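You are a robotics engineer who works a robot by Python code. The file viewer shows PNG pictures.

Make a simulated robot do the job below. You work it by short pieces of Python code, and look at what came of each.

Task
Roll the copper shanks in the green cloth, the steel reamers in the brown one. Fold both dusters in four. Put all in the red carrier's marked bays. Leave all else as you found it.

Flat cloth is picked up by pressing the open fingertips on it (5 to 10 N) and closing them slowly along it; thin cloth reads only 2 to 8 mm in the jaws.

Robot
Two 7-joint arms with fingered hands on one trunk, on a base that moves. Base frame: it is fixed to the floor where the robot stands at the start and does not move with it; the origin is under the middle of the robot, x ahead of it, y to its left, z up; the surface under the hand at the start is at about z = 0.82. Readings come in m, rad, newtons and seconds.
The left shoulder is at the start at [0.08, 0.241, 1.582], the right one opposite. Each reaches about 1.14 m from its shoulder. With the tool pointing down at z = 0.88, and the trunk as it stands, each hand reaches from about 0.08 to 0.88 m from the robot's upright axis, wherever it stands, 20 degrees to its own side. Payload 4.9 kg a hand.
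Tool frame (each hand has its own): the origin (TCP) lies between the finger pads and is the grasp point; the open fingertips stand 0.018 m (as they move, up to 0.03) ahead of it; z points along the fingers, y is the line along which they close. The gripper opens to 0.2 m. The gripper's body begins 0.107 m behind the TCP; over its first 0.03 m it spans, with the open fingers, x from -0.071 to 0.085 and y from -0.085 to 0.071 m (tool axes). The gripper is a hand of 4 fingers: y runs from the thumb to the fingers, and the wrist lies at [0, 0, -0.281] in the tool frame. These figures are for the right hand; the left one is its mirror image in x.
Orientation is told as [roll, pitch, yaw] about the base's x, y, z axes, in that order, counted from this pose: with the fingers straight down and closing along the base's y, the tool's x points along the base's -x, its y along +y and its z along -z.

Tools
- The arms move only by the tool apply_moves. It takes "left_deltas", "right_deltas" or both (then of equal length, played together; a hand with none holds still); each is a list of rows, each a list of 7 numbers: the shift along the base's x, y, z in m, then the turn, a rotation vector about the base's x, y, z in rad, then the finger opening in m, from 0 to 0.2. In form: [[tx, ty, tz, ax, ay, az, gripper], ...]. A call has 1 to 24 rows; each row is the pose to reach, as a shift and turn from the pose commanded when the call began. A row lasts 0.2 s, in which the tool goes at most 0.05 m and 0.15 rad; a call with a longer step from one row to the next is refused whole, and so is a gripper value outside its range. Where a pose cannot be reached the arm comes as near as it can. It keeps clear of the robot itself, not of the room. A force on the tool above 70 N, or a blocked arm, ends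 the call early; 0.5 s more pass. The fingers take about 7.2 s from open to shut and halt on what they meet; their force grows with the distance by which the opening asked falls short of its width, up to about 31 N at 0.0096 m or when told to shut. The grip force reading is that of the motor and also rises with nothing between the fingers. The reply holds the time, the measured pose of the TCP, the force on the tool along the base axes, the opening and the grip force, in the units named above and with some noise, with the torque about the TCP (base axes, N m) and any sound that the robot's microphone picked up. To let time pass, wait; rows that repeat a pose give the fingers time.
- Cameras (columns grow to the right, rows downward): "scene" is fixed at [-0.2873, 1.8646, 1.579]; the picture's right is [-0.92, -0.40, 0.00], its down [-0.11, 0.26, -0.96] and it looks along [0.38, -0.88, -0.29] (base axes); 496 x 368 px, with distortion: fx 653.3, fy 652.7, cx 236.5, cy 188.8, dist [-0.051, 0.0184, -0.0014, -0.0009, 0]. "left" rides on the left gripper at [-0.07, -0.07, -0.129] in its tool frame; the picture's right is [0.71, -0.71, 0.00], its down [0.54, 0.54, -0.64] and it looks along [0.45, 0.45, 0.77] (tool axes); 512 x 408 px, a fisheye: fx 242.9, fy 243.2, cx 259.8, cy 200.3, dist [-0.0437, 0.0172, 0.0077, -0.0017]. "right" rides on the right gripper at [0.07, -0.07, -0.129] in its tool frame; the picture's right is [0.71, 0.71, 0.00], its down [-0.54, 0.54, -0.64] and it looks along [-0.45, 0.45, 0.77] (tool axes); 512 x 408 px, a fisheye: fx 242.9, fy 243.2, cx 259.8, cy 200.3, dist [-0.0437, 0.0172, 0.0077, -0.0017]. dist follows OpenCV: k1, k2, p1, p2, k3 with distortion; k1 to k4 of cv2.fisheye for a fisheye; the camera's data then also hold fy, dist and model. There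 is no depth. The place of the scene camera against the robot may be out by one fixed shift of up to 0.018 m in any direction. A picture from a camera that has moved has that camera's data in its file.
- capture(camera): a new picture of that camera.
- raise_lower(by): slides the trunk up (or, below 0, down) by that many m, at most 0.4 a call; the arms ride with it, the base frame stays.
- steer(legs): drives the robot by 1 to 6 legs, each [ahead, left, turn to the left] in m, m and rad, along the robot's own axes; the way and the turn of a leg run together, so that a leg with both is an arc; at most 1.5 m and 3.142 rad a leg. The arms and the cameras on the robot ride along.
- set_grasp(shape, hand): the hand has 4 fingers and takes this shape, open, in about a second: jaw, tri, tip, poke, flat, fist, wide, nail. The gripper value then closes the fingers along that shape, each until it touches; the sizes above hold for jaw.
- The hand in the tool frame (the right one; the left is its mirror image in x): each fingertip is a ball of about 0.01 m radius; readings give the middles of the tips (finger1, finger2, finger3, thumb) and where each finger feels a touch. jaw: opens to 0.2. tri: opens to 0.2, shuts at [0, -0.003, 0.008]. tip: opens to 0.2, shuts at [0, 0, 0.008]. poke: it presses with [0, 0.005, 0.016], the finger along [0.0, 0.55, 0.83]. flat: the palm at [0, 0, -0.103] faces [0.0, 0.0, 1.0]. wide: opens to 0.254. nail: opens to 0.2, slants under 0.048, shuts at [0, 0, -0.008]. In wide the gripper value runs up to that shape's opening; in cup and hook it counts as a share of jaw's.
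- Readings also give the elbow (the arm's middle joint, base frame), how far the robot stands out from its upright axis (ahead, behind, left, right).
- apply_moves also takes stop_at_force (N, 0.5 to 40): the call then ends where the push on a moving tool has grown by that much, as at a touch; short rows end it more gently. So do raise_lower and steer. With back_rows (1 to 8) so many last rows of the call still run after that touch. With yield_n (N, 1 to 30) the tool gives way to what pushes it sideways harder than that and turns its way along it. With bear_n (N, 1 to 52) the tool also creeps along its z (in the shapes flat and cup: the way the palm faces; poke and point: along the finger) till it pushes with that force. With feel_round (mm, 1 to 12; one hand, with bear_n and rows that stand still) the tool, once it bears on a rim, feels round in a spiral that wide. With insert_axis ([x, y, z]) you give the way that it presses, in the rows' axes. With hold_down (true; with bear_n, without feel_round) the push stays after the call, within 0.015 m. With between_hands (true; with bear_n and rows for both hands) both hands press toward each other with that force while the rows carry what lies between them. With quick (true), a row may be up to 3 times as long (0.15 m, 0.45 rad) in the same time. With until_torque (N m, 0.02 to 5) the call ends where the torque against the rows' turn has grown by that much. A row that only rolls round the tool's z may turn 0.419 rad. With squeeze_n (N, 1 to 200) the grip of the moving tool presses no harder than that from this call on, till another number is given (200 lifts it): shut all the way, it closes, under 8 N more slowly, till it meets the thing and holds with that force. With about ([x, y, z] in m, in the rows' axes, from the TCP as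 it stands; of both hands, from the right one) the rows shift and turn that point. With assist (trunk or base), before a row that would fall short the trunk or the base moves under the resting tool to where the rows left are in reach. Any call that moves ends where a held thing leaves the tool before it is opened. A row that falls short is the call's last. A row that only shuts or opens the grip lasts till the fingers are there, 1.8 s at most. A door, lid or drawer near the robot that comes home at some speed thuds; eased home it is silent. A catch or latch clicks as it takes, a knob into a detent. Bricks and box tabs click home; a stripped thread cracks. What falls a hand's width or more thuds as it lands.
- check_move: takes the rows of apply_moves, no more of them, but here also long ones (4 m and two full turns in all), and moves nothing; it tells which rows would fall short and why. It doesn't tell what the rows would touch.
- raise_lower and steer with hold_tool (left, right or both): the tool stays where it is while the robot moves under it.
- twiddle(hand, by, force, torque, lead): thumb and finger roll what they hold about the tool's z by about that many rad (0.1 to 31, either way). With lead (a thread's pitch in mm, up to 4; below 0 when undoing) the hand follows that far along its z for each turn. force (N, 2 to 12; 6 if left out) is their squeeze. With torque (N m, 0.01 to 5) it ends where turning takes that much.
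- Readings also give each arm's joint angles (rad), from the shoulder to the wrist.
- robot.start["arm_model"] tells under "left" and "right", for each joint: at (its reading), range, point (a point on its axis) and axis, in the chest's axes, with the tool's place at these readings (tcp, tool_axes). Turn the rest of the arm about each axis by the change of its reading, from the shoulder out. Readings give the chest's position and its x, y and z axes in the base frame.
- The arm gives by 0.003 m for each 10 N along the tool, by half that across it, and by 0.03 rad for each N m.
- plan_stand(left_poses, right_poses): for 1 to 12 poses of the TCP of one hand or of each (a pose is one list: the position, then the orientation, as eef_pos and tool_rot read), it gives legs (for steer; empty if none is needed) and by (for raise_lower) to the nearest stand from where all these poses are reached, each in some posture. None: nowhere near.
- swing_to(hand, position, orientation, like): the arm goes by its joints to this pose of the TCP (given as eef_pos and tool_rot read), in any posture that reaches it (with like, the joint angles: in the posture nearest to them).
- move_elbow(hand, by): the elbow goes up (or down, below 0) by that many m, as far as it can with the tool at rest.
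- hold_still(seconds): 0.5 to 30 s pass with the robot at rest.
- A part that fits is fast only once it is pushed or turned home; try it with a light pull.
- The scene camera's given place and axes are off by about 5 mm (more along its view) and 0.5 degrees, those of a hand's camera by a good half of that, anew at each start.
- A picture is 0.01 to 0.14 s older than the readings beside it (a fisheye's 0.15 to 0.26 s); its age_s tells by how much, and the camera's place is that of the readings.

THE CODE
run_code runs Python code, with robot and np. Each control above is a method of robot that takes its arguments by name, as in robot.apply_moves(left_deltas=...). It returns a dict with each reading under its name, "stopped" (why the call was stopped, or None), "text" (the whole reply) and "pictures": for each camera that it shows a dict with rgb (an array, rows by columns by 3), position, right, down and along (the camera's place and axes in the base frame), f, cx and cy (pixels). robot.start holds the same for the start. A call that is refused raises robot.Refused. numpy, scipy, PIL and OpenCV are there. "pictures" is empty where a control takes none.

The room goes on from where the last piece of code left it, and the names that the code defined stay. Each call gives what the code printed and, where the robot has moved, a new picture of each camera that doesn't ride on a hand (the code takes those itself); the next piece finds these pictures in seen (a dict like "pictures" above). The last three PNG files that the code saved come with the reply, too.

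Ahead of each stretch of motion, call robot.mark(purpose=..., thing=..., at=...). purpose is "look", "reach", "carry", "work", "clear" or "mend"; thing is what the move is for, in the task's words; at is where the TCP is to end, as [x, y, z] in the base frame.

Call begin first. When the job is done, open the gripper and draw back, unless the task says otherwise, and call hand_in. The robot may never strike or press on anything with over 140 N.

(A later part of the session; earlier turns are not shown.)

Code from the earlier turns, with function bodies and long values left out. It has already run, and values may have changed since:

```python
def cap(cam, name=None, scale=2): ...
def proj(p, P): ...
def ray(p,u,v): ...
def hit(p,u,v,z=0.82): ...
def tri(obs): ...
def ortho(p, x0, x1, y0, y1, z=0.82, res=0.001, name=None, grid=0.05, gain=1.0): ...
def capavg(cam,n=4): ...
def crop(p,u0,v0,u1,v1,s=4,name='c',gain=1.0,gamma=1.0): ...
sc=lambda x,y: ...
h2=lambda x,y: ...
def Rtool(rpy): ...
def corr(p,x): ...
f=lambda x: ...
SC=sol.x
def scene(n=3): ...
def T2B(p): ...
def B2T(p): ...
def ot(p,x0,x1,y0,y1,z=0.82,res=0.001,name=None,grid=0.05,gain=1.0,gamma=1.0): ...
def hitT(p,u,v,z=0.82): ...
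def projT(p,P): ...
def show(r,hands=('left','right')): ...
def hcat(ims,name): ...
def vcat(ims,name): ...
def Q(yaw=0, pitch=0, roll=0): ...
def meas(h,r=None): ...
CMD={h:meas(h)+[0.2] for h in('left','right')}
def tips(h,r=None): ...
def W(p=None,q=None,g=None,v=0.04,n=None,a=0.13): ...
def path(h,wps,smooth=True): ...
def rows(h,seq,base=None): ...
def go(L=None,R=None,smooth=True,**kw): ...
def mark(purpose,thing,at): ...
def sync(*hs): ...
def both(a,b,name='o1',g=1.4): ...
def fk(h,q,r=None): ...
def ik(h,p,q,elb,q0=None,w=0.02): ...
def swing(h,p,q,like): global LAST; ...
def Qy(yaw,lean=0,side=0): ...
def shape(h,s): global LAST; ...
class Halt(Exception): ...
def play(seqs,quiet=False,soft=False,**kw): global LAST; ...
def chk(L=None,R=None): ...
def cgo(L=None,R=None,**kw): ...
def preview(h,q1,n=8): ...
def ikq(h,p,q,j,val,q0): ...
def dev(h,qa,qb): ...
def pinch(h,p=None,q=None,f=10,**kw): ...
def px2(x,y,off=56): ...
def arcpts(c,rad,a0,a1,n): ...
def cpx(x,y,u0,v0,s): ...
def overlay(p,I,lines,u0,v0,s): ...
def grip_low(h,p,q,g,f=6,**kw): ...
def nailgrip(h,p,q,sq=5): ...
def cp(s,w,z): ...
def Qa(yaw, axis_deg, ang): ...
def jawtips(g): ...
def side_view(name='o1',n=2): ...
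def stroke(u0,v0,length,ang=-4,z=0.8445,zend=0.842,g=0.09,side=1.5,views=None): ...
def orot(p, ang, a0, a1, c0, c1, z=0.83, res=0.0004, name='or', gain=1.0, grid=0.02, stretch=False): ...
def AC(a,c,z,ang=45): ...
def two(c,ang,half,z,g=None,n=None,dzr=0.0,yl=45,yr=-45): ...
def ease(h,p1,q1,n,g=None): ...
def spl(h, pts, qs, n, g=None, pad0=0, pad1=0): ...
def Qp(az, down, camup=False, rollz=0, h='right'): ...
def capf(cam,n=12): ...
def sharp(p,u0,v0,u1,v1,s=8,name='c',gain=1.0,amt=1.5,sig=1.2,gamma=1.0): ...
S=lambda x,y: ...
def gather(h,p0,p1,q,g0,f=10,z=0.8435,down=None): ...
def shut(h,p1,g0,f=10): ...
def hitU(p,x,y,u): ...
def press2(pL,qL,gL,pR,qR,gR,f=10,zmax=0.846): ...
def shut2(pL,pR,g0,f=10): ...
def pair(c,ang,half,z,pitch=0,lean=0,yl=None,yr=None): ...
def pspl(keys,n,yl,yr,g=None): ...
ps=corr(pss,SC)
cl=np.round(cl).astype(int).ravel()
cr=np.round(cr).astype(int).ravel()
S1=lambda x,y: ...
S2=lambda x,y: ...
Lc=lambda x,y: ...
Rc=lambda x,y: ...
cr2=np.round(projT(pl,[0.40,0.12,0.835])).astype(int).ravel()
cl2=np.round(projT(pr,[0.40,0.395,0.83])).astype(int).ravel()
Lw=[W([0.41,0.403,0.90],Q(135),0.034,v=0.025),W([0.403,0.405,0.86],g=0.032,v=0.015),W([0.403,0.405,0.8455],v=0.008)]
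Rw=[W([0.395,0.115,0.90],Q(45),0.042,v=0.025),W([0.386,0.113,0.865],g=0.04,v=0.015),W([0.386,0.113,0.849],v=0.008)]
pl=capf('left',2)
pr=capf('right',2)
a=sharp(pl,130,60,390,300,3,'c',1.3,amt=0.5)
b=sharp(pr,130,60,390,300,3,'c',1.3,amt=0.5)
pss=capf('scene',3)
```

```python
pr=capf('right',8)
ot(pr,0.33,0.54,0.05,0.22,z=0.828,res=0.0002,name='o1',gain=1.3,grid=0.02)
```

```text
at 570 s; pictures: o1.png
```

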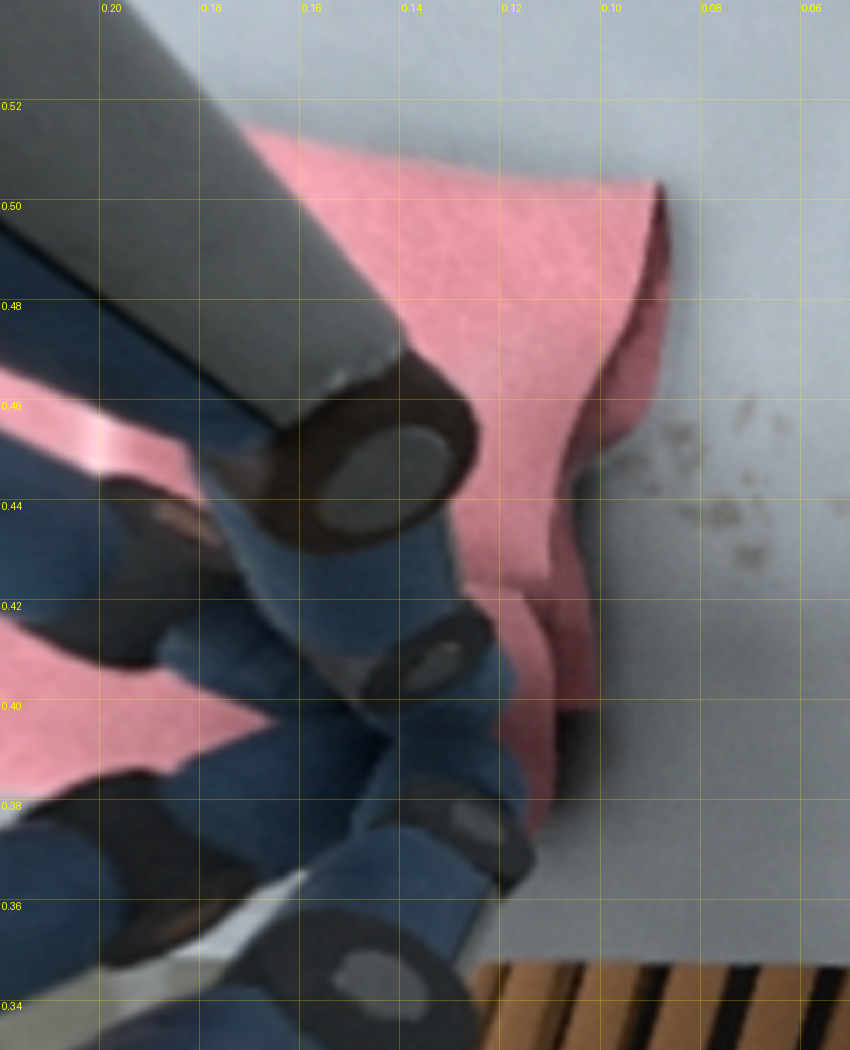

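```python
r=cgo(R=[W([0.379,0.122,0.875],Q(45),0.034,n=7),W([0.378,0.122,0.85],v=0.012)],quiet=True)
r=go(R=[W([0.378,0.122,0.8425]),W(n=3)],bear_n=7,smooth=False)
r=shut('right',[0.379,0.122],0.034,7)
r=go(R=[W([0.395,0.122,0.885],n=4)],soft=True)
pr=capf('right',2); b=sharp(pr,130,60,390,300,3,'c',1.3,amt=0.5)
pss=capf('scene',3); sharp(pss,160,205,290,272,10,'sc',1.0,amt=0.6)
```

```text
['every row is in reach']
t 573.5 stopped: None
right T [0.3777 0.1219 0.8435] rpy [ 0.1  0.1 45. ] F [-1.8 -0.7  2.1] gap 0.0339 gf 0.1 elb [ 0.35 -0.29  1.17] q [1.03, 1.0, -2.33, 2.36, 0.66, -1.54, -0.78]
t 578.1 stopped: None
right T [0.3784 0.1232 0.841 ] rpy [ 0.2  0.2 45.1] F [-0.8  0.9  7.3] gap 0.0052 gf 30.2 elb [ 0.35 -0.29  1.17] q [1.02, 1.0, -2.33, 2.35, 0.66, -1.54, -0.78]
[[0.375 0.117 0.833]
 [0.371 0.13  0.833]
 [0.384 0.129 0.837]
 [0.386 0.114 0.834]]
['stopped in row 4 (right hand): the held thing left the tool; the commanded pose is now the measured one']
t 579.2 stopped: stopped in row 4 (right hand): the held thing left the tool; the commanded pose is now the measured one
right T [0.3938 0.1219 0.881 ] rpy [ 0.2  0.  45. ] F [-2.3  2.3 -1.9] gap 0.0 gf 0.0 elb [ 0.36 -0.29  1.18] q [1.01, 1.03, -2.23, 2.41, 0.75, -1.6, -0.78]
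at 579 s; pictures: scene, c.png, sc.png
```

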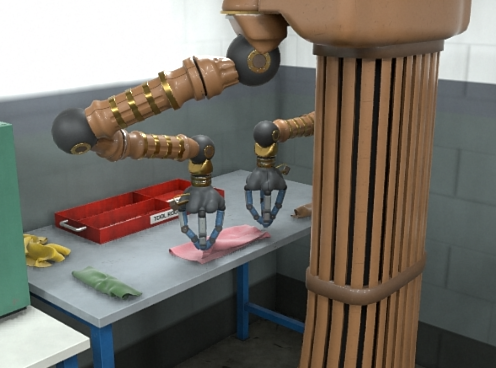

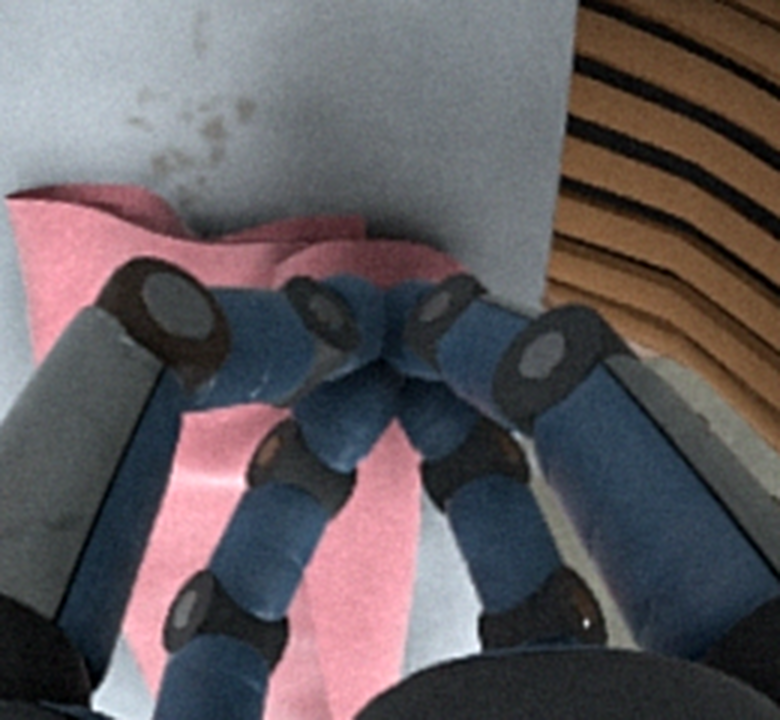

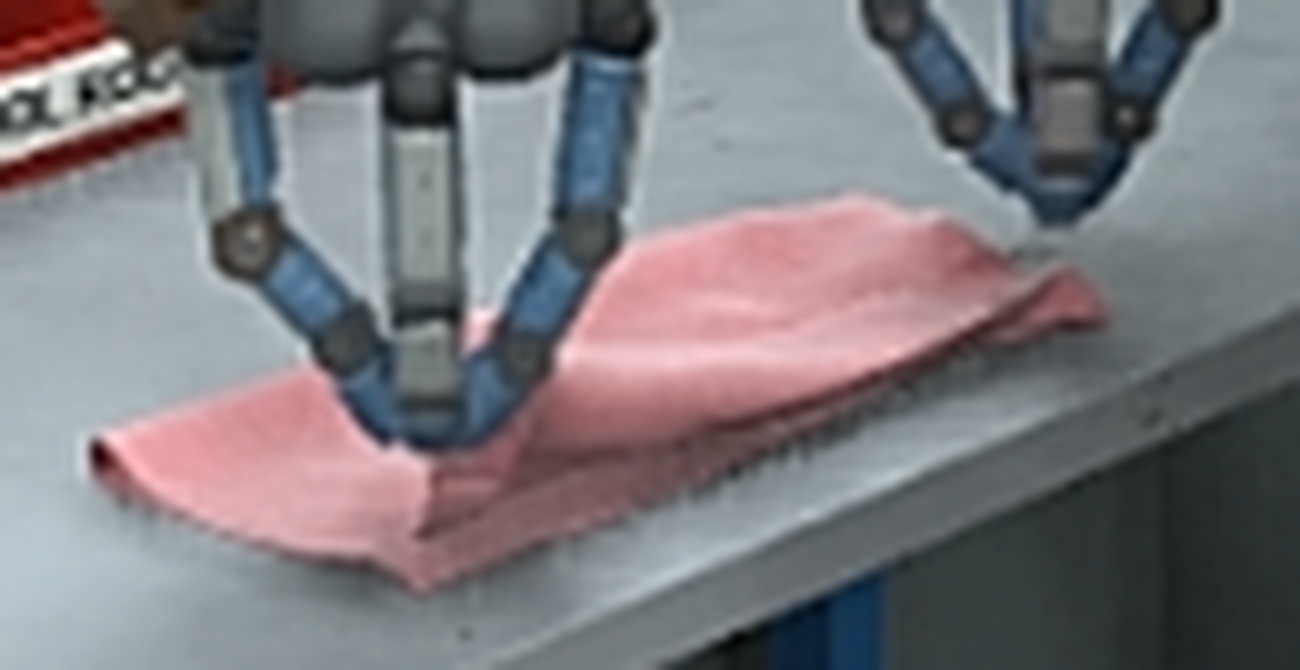

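```python
sync('right')
mark('mend','pink duster, near left corner',[0.42,0.395,0.84])
Lw=spl('left',[[0.46,0.405,0.945],[0.56,0.41,0.965],[0.655,0.41,0.90]],[Q(135),Q(135),Q(135)],15,pad1=4)
Rw=spl('right',[[0.40,0.20,0.96],[0.415,0.385,0.925]],[Q(35),Q(20)],13,g=0.05,pad0=6)
r=cgo(Lw,Rw,smooth=False,soft=True)
pr=capf('right',3); ot(pr,0.34,0.54,0.30,0.50,z=0.822,res=0.00025,name='o1',gain=1.3,grid=0.02)
pss=capf('scene',3); sharp(pss,125,185,290,280,7,'sc',1.0,amt=0.6)
```

```text
['every row is in reach']
t 583.5 stopped: None
left T [0.6534 0.4112 0.8989] rpy [  0.3  -0.2 134.9] F [-1.3  0.6 -0.3] gap 0.0 gf 30.6 elb [0.48 0.76 1.32] q [0.77, 1.35, -1.97, 1.89, 1.23, -1.27, -1.14]
right T [0.4147 0.386  0.9252] rpy [-0.2  0.  20.4] F [-1.2 -1.4  0.4] gap 0.0499 gf 0.1 elb [ 0.5  -0.02  1.17] q [0.17, 0.96, -1.73, 2.05, 0.96, -1.72, -0.04]
at 584 s; pictures: scene, o1.png, sc.png
```

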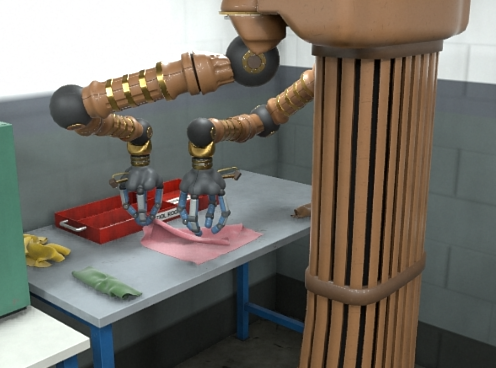

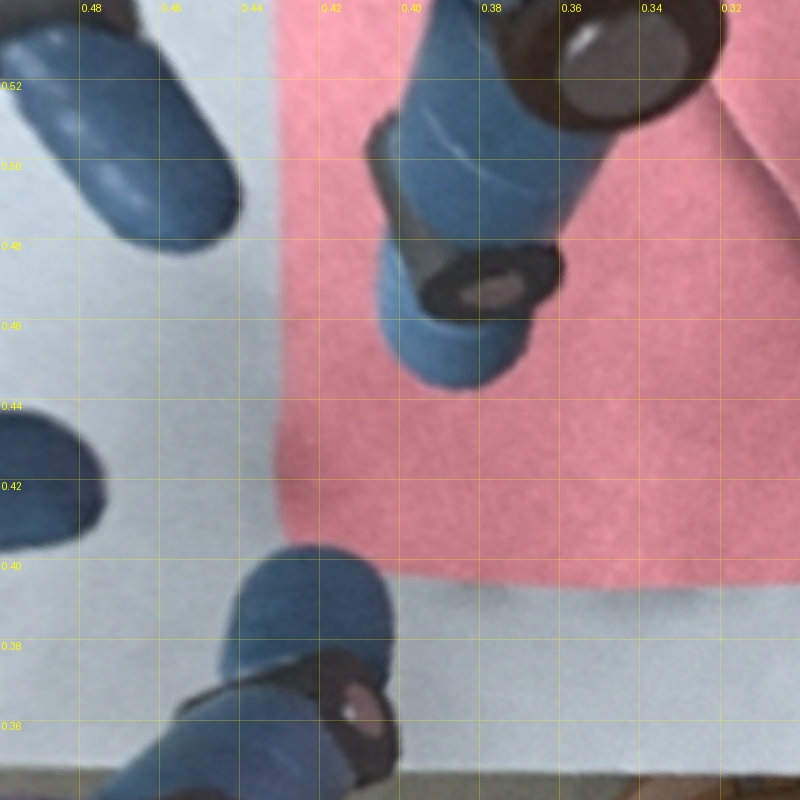

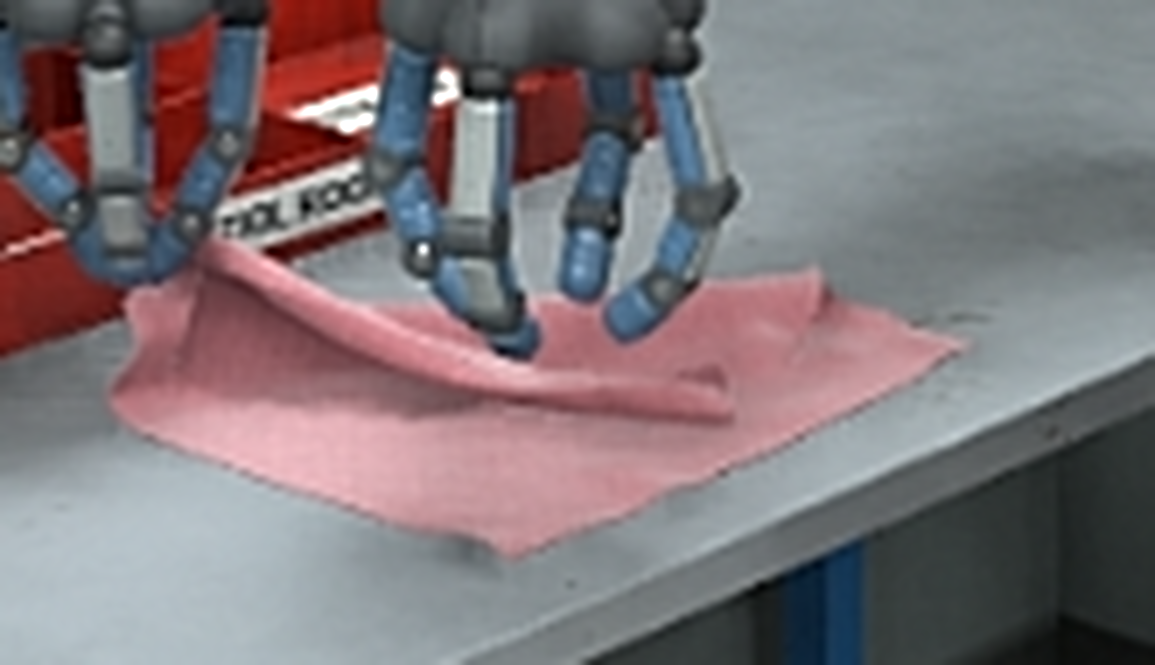

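```python
r=gather('right',[0.423,0.402],[0.426,0.399],Q(0),0.05)
pr=capf('right',1); b=sharp(pr,130,60,390,300,3,'c',1.3,amt=0.3)
```

```text
['every row is in reach']
pressed [0.4236 0.4023 0.8396] [-0.  -0.5  7.5] [None, [0.0008, 0.0327, 0.0185], None, None]
t 592.6 stopped: None
right T [0.4253 0.3994 0.8391] rpy [ 0.  -0.1  0.3] F [-2.9  1.4 11.4] gap 0.0078 gf 31.0 elb [ 0.47 -0.01  1.12] q [0.18, 0.83, -1.78, 1.88, 0.8, -1.64, 0.17]
[[0.416 0.401 0.831]
 [0.427 0.409 0.832]
 [0.436 0.4   0.834]
 [0.425 0.391 0.834]]
at 593 s; pictures: scene, c.png
```

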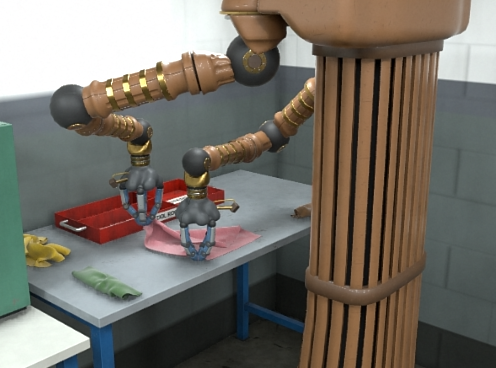

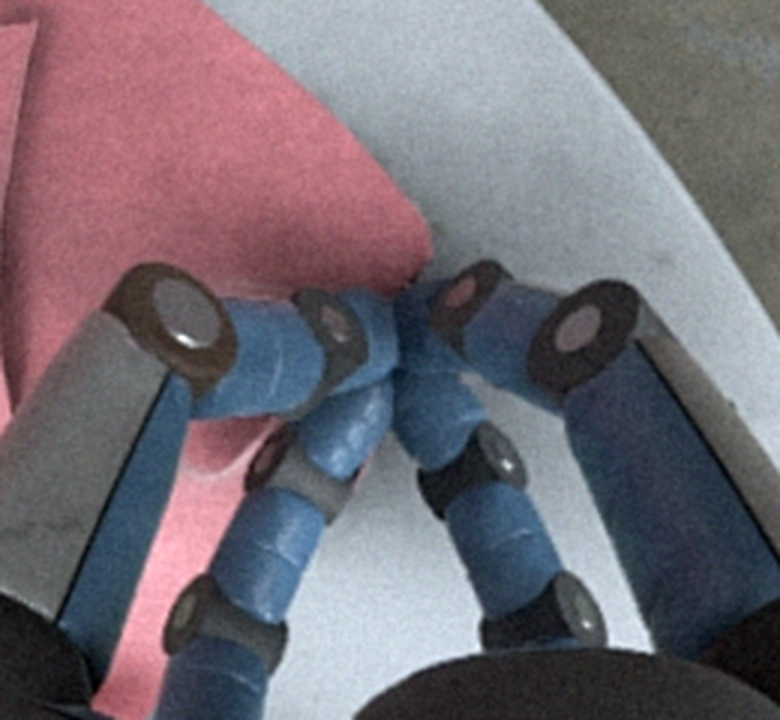

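```python
mark('mend','pink duster',[0.405,0.21,1.165])
Lw=spl('left',[[0.662,0.40,0.96],[0.675,0.33,1.07],[0.68,0.21,1.17]],[Q(130),Q(125,0,-5),Q(120,0,-12)],15)
Rw=spl('right',[[0.42,0.39,0.93],[0.41,0.33,1.06],[0.405,0.21,1.17]],[Q(0),Q(0,0,-5),Q(0,3,-12)],15)
r=cgo(Lw,Rw,smooth=False,soft=True)
ps=scene(1); a=crop(ps,150,80,290,270,6,'sc',1.0)
pl=capf('left',1); pr=capf('right',1); both(pl,pr,'bb',1.3)
```

```text
['every row is in reach']
t 596.8 stopped: None
left T [0.6791 0.2106 1.169 ] rpy [  6.1  10.1 120.4] F [-0.2  0.4 -1.6] gap 0.0 gf 30.6 elb [0.55 0.66 1.44] q [0.5, 1.58, -1.54, 1.87, 1.62, -1.39, -1.25]
right T [0.4055 0.209  1.1702] rpy [-11.9   3.2  -0.7] F [ 0.6  1.  -1. ] gap 0.0075 gf 30.5 elb [ 0.57 -0.12  1.46] q [0.37, 1.62, -1.56, 2.43, 1.76, -1.7, 0.5]
at 597 s; pictures: scene, sc.png, bb.png
```

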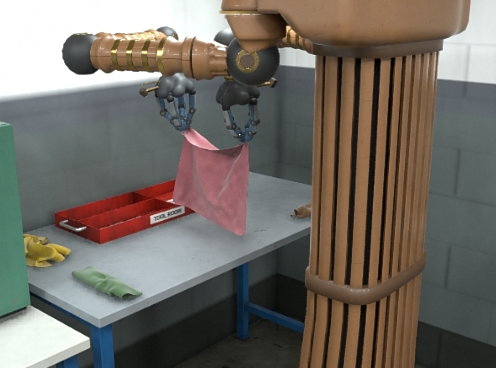

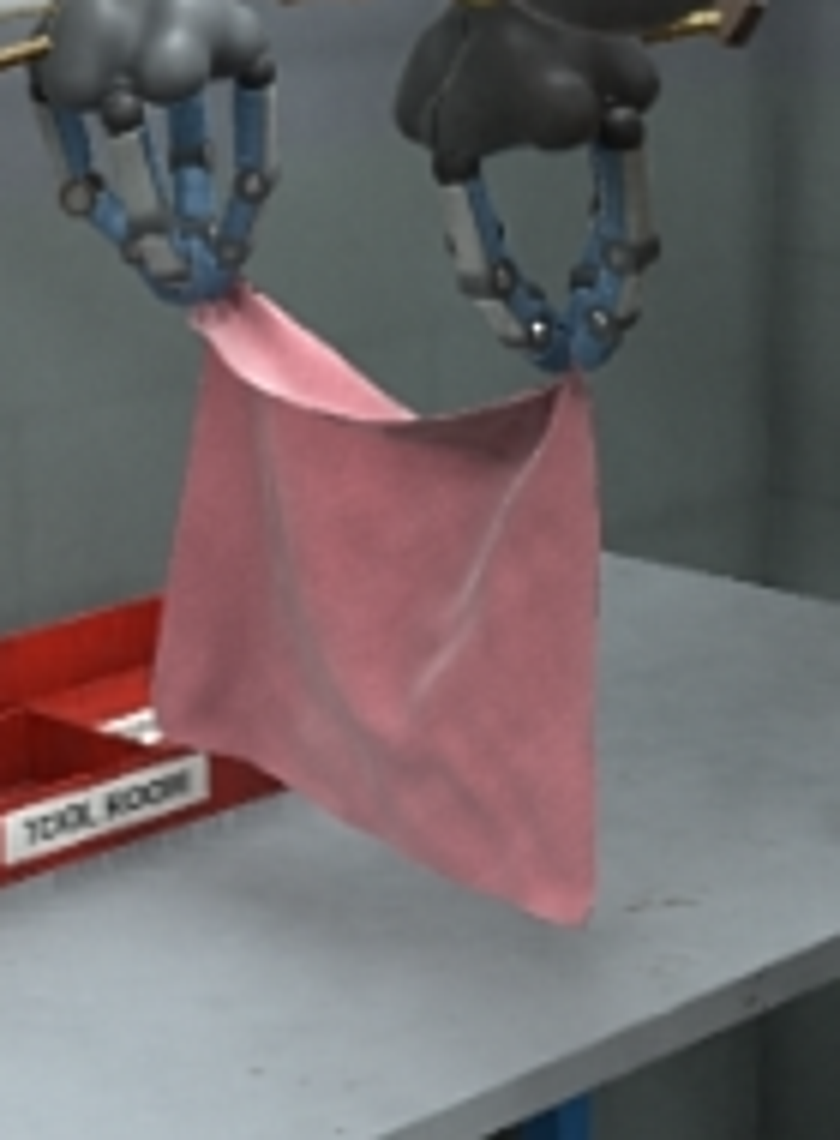

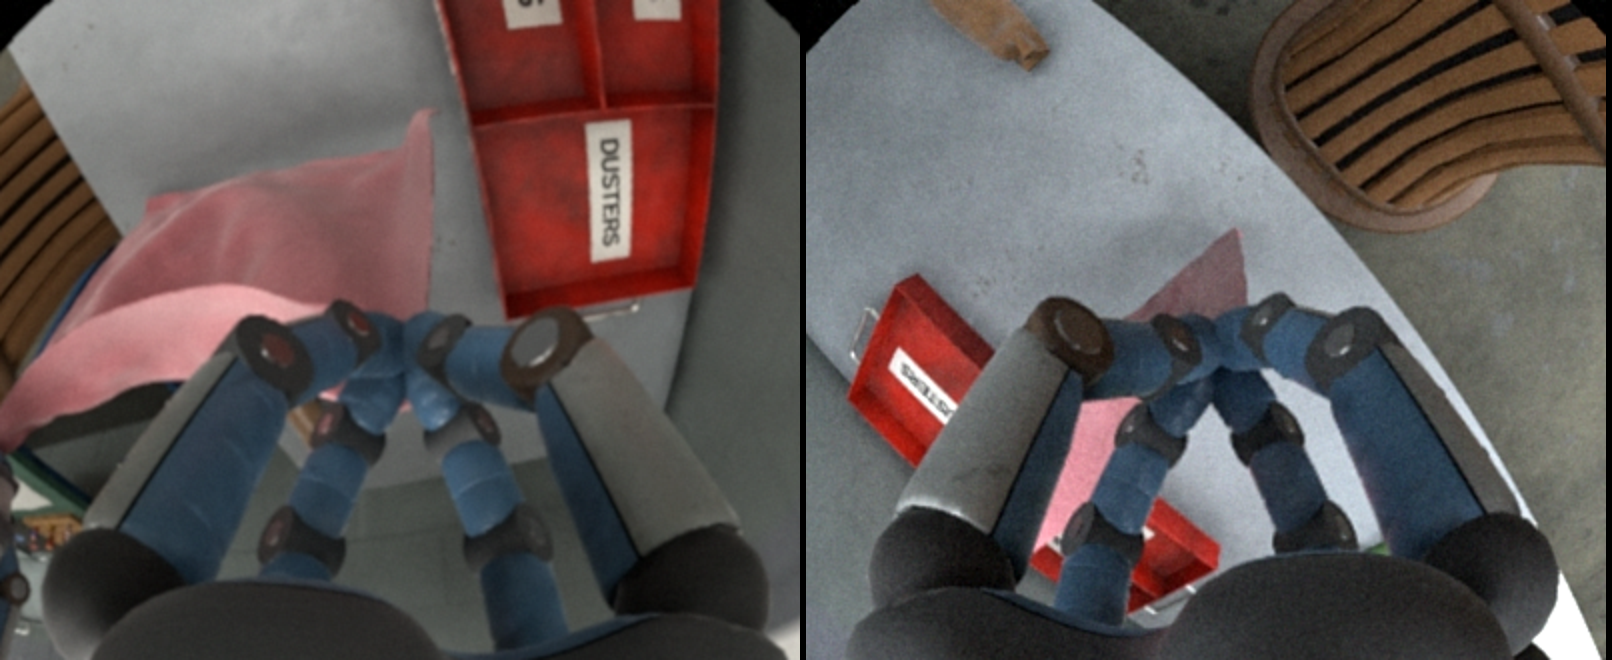

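```python
mark('work','pink duster',[0.395,0.55,0.85])
Lw=spl('left',[[0.684,0.235,1.125],[0.685,0.36,1.01],[0.685,0.47,0.91],[0.685,0.55,0.852]],[Q(120,0,-12),Q(125,0,-8),Q(130,0,-4),Q(135,0,0)],22)
Rw=spl('right',[[0.398,0.235,1.125],[0.396,0.36,1.01],[0.395,0.47,0.91],[0.395,0.55,0.852]],[Q(0,3,-12),Q(0,0,-6),Q(0,0,0),Q(0,0,0)],22)
r=cgo(Lw,Rw,smooth=False,soft=True)
pss=capf('scene',3); sharp(pss,85,185,260,300,7,'sc',1.0,amt=0.6)
pl=capf('left',1); pr=capf('right',1); both(pl,pr,'bb',1.3)
```

```text
['every row is in reach']
t 603.0 stopped: None
left T [0.6845 0.5508 0.8518] rpy [  0.4  -0.2 135. ] F [ 0.1  0.1 -0.3] gap 0.0 gf 31.5 elb [0.42 0.82 1.31] q [0.96, 1.34, -2.03, 1.73, 1.24, -1.17, -1.46]
right T [0.3953 0.5488 0.8527] rpy [-0.1  0.2 -0. ] F [-1.  -0.3  1.3] gap 0.0075 gf 31.0 elb [0.52 0.17 1.26] q [-0.32, 1.2, -1.85, 1.57, 1.18, -1.31, 0.42]
at 603 s; pictures: scene, sc.png, bb.png
```

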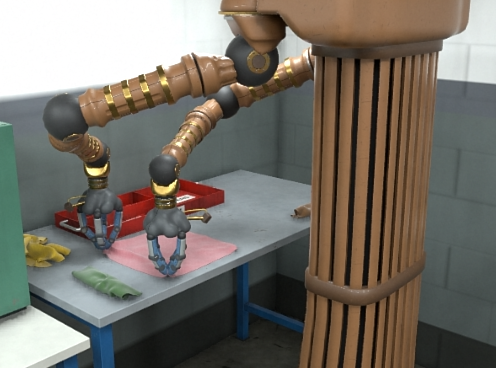

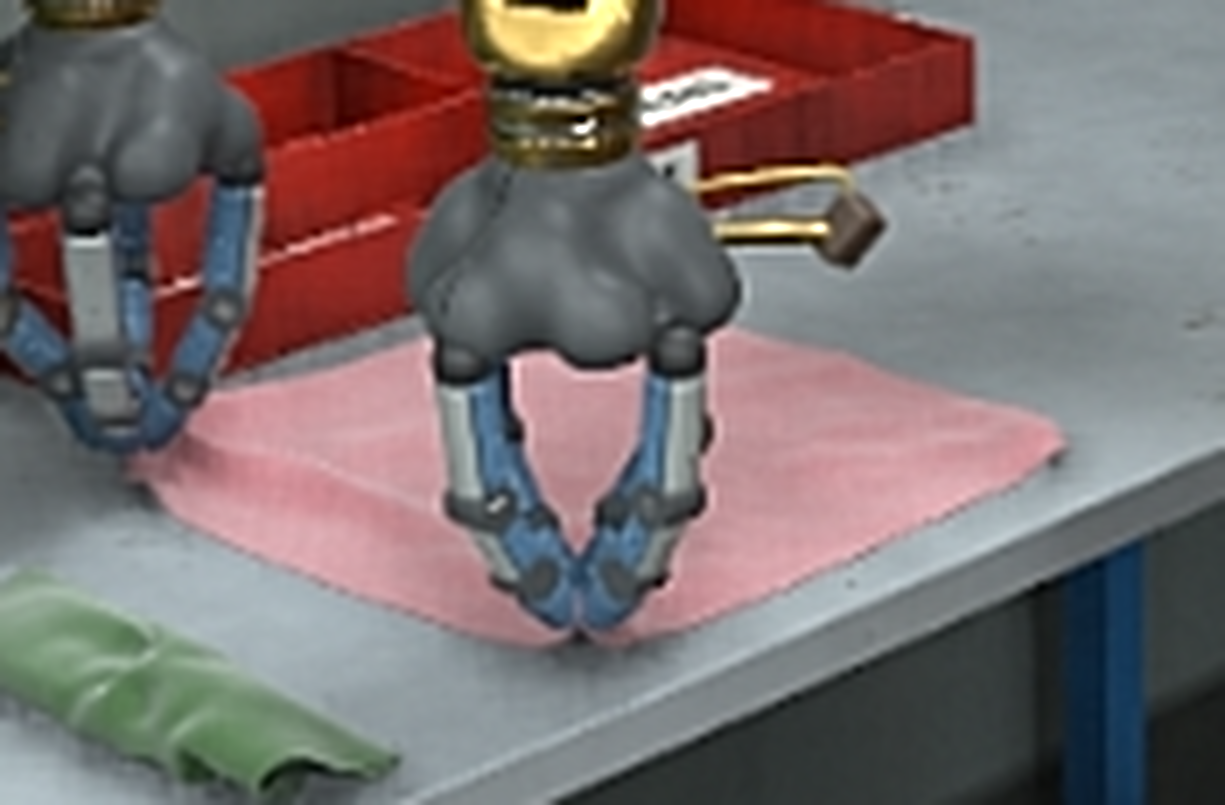

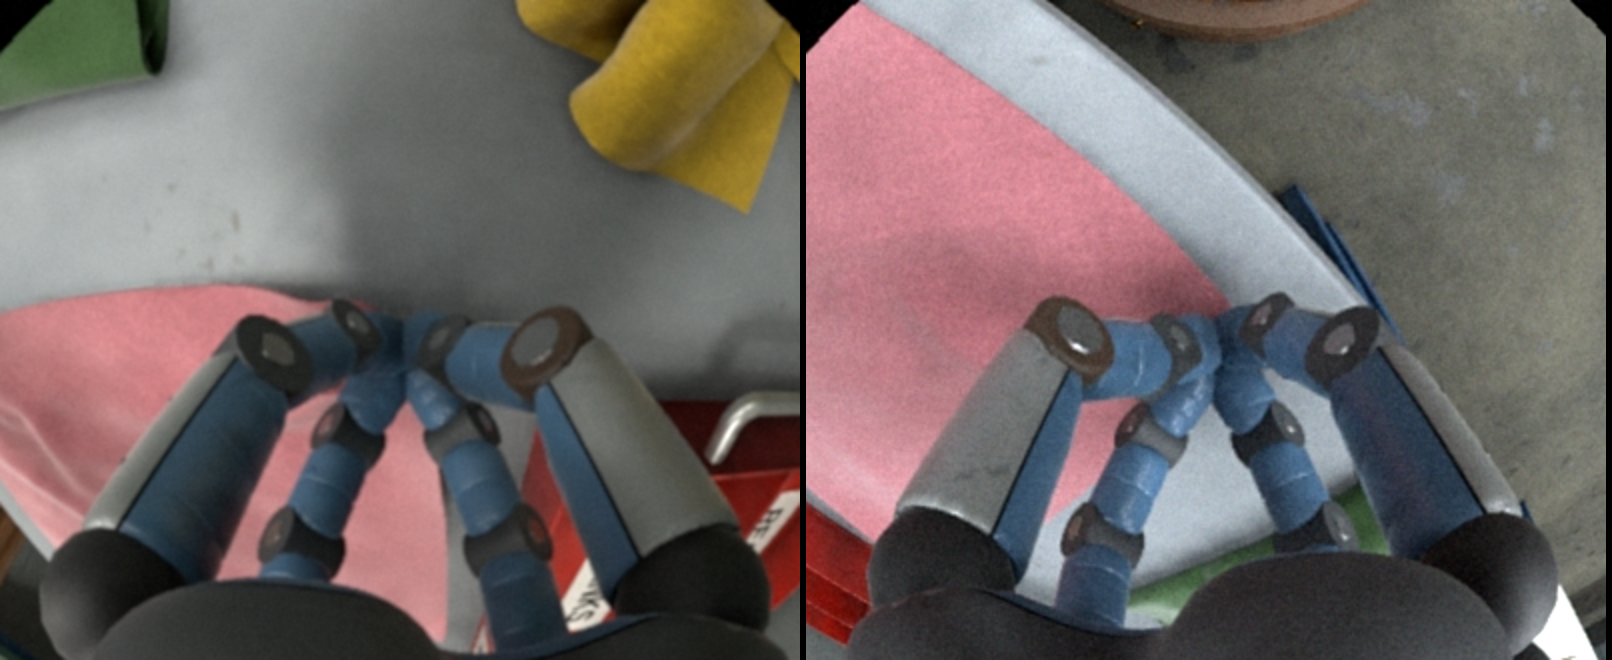

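```python
mark('reach','pink duster, middles of two edges',[0.385,0.41,0.84])
Lw=[W([0.686,0.551,0.846],g=0.02,n=3),W([0.688,0.553,0.848],g=0.045,n=5),W([0.688,0.55,0.89],g=0.055,n=2),W([0.69,0.42,0.96],Q(135),0.06,n=6)]
Rw=[W([0.394,0.55,0.846],g=0.02,n=3),W([0.392,0.552,0.848],g=0.045,n=5),W([0.392,0.55,0.89],g=0.055,n=2),W([0.39,0.42,0.96],Q(-5),0.06,n=6)]
r=cgo(Lw,Rw,soft=True)
pss=capf('scene',8); ps=corr(pss,SC); pl=capf('left',6); pr=capf('right',6)
sharp(pss,90,205,250,290,8,'sc',1.0,amt=0.8)
ot(ps,0.33,0.76,0.19,0.63,z=0.822,res=0.0005,name='o2')
a=ot(pl,0.33,0.76,0.19,0.63,z=0.822,res=0.0005,name='o1',gain=1.3)
b=ot(pr,0.33,0.76,0.19,0.63,z=0.822,res=0.0005,name='o1',gain=1.2)
hcat([a,b],'o1')
```

```text
['every row is in reach']
t 607.8 stopped: None
left T [0.6894 0.4203 0.9601] rpy [  0.3  -0.3 135.1] F [-0.8  0.3 -0.8] gap 0.0603 gf 0.1 elb [0.48 0.77 1.35] q [0.77, 1.42, -1.87, 1.86, 1.34, -1.33, -1.21]
right T [0.39   0.418  0.9612] rpy [ 0.   0.1 -5.1] F [ 0.   0.9 -0.1] gap 0.0594 gf 0.2 elb [0.57 0.05 1.31] q [-0.02, 1.32, -1.86, 2.06, 1.21, -1.45, 0.65]
at 608 s; pictures: scene, sc.png, o2.png, o1.png
```

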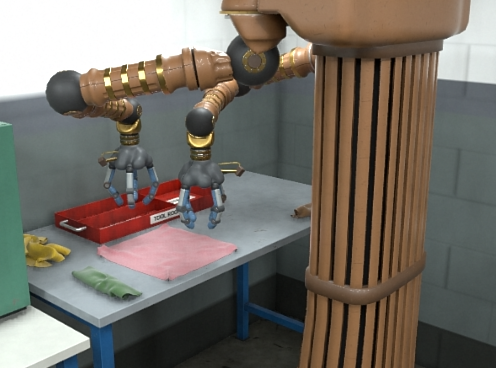

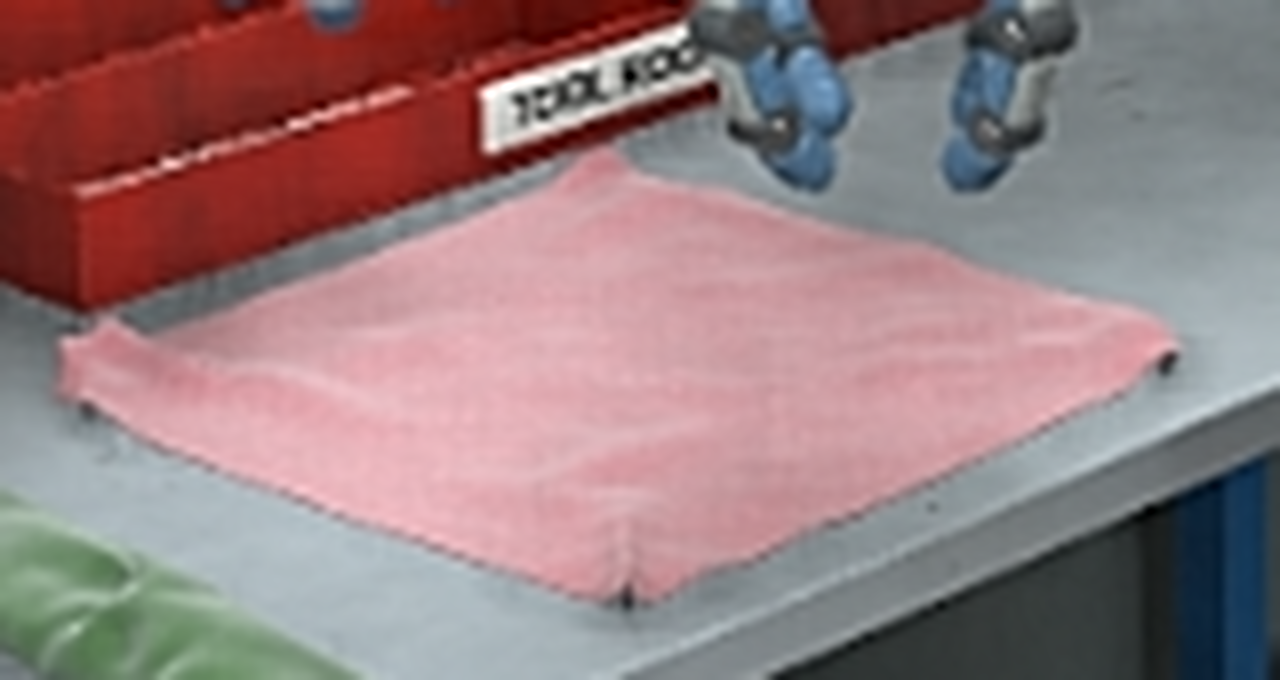

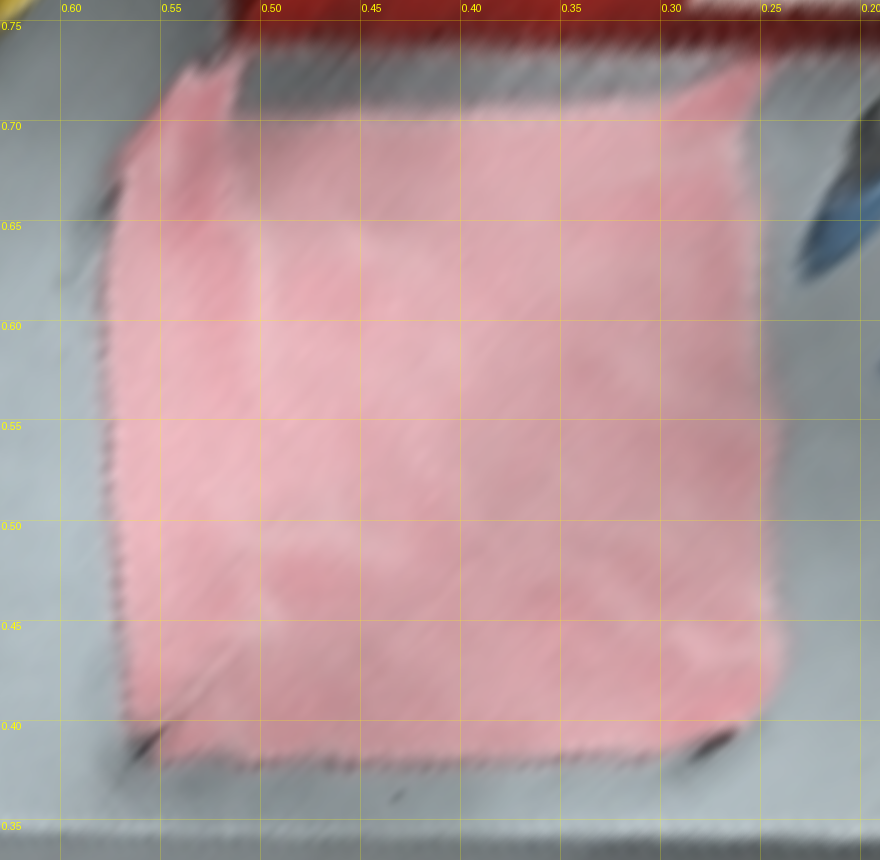

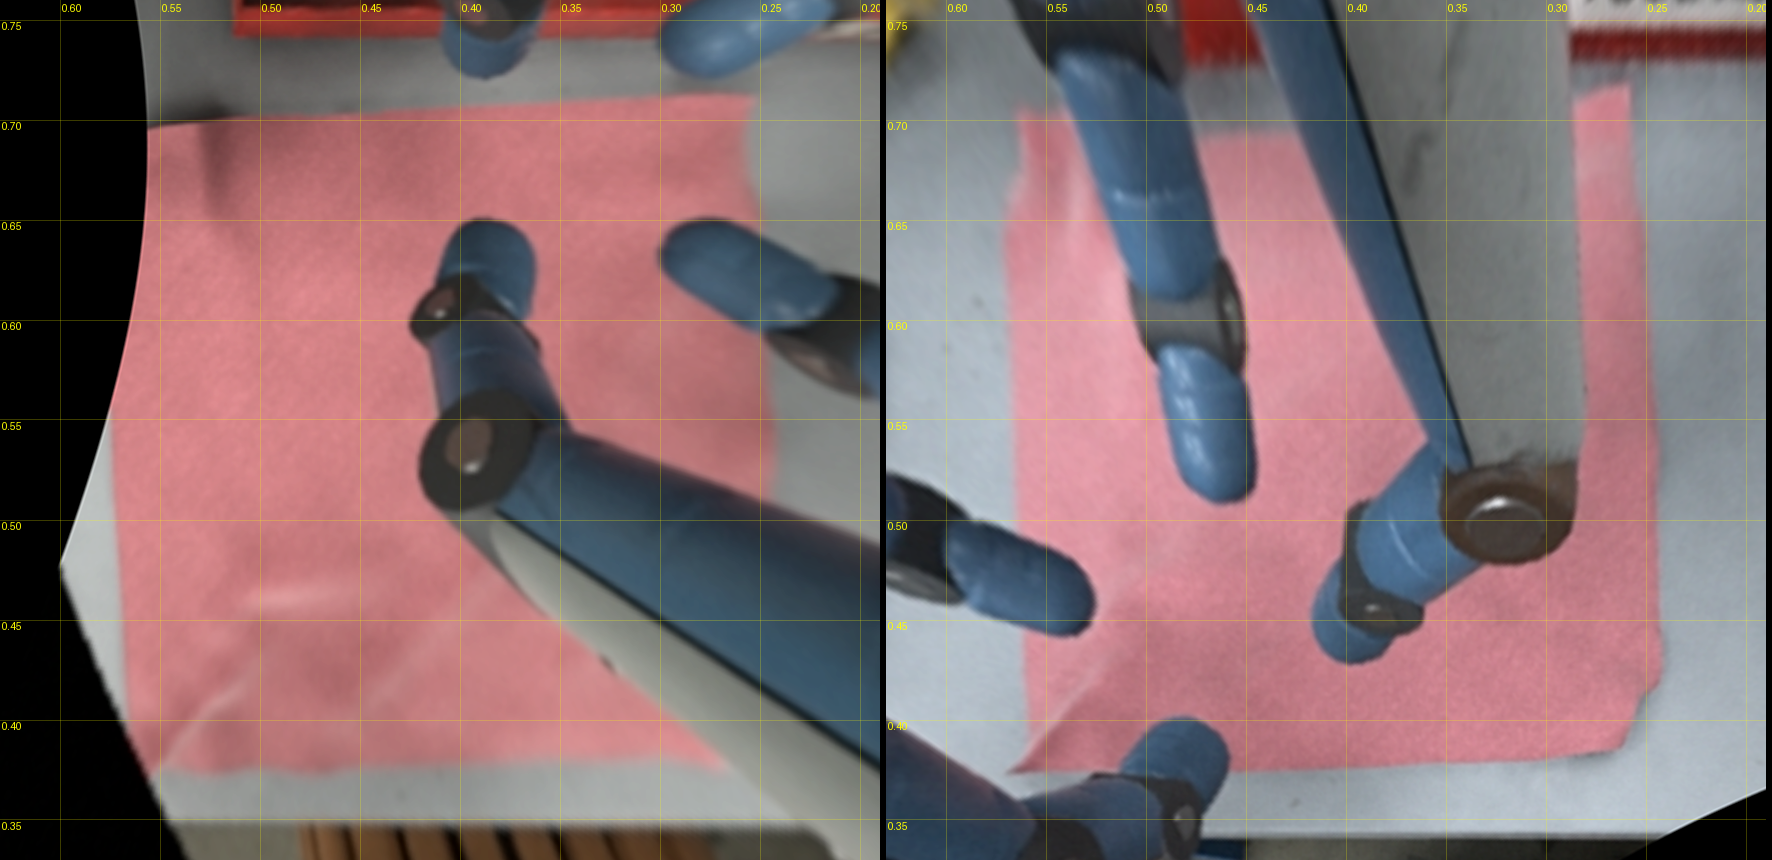

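```python
mark('reach','pink duster, middles of the side edges',[0.534,0.595,0.84])
pL0=[0.534,0.595]; pR0=[0.549,0.223]
Lw=spl('left',[[0.62,0.54,0.95],pL0+[0.89]],[Q(136),Q(137.5)],11,g=0.105)
Rw=spl('right',[[0.44,0.29,0.95],pR0+[0.89]],[Q(20),Q(47.5)],11,g=0.105)
r=cgo(Lw,Rw,smooth=False)
pl=capf('left',4); pr=capf('right',4)
a=ot(pl,0.43,0.65,0.48,0.72,z=0.822,res=0.0003,name='o1',gain=1.3,grid=0.02)
b=ot(pr,0.43,0.65,0.12,0.36,z=0.822,res=0.0003,name='o1',gain=1.2,grid=0.02)
hcat([a,b],'o1'); print(tips('left').round(3),tips('right').round(3))
```

```text
['every row is in reach']
t 610.6 stopped: None
left T [0.5334 0.5954 0.8895] rpy [ 4.000e-01 -1.000e-01  1.373e+02] F [ 0.3  0.7 -1.6] gap 0.1047 gf 0.0 elb [0.3  0.9  1.34] q [1.27, 1.42, -2.15, 2.15, 1.1, -1.19, -1.3]
right T [0.5496 0.2213 0.8905] rpy [-0.1  0.3 47. ] F [-2.2  2.5  0.4] gap 0.1041 gf 0.1 elb [ 0.56 -0.14  1.38] q [0.4, 1.51, -2.16, 2.02, 1.22, -1.08, -0.66]
[[0.488 0.636 0.882]
 [0.491 0.55  0.883]
 [0.58  0.554 0.882]
 [0.576 0.641 0.881]] [[0.507 0.176 0.882]
 [0.503 0.264 0.882]
 [0.592 0.266 0.882]
 [0.595 0.179 0.882]]
at 611 s; pictures: scene, o1.png
```

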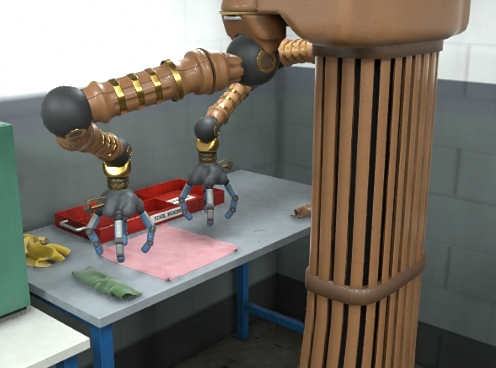

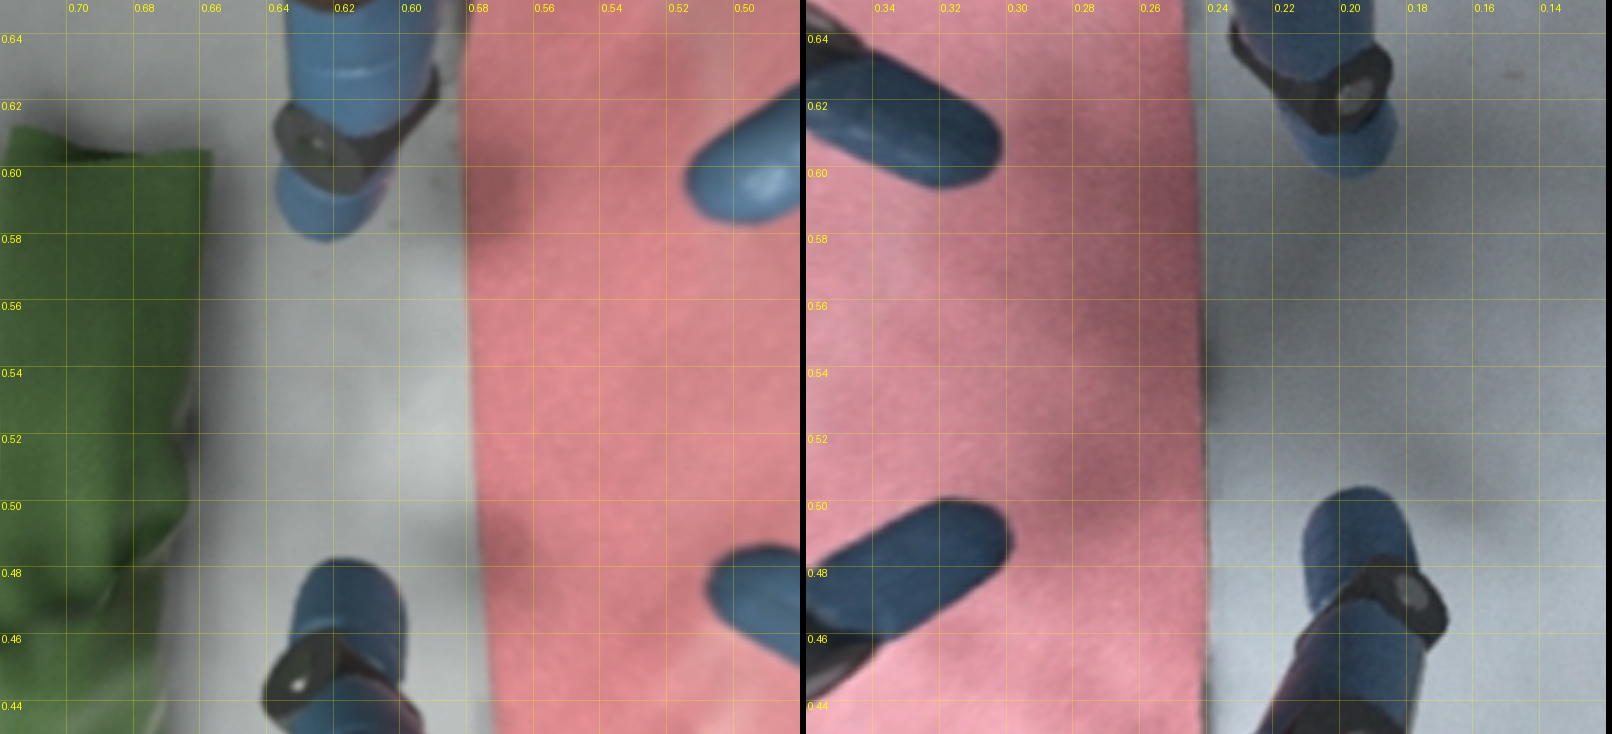

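```python
ok=press2([0.534,0.595],Q(137.5),0.105,[0.549,0.221],Q(47.5),0.105)
if ok:
    r=shut2([0.5355,0.564],[0.5475,0.254],0.105)
pl=capf('left',2); pr=capf('right',2)
a=sharp(pl,130,60,390,300,3,'c',1.3,amt=0.5); b=sharp(pr,130,60,390,300,3,'c',1.3,amt=0.5); hcat([a,b],'o1')
pss=capf('scene',3); sharp(pss,90,195,250,290,8,'sc',1.0,amt=0.6)
```

```text
['every row is in reach']
t 613.0 stopped: None
left T [0.5333 0.5953 0.8396] rpy [  0.3   0.2 137.1] F [-1.5 -0.  11.1] gap 0.1047 gf 0.0 elb [0.3  0.89 1.31] q [1.26, 1.35, -2.22, 2.07, 1.03, -1.14, -1.31]
right T [0.5494 0.2205 0.8398] rpy [ 0.3 -0.2 47.4] F [-1.8 -1.3  8.2] gap 0.1041 gf 0.1 elb [ 0.56 -0.13  1.34] q [0.39, 1.43, -2.21, 1.94, 1.15, -1.04, -0.69]
[[-0.0613, -0.0027, 0.0191], None, None, None] None
t 618.1 stopped: None
left T [0.5357 0.5652 0.8417] rpy [ 3.000e-01 -1.000e-01  1.373e+02] F [0.5 0.9 9.9] gap 0.0 gf 30.9 elb [0.32 0.88 1.3 ] q [1.21, 1.33, -2.2, 2.09, 1.02, -1.18, -1.25]
right T [0.5478 0.2534 0.8422] rpy [-0.1  0.3 47.5] F [0.1 0.3 7.7] gap 0.0 gf 30.8 elb [ 0.56 -0.1   1.33] q [0.33, 1.4, -2.17, 1.91, 1.17, -1.08, -0.67]
[[0.526 0.572 0.832]
 [0.524 0.552 0.835]
 [0.545 0.558 0.837]
 [0.537 0.566 0.833]]
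[[0.539 0.248 0.832]
 [0.539 0.261 0.835]
 [0.557 0.26  0.837]
 [0.553 0.249 0.831]]
at 618 s; pictures: scene, c.png, o1.png, sc.png
```

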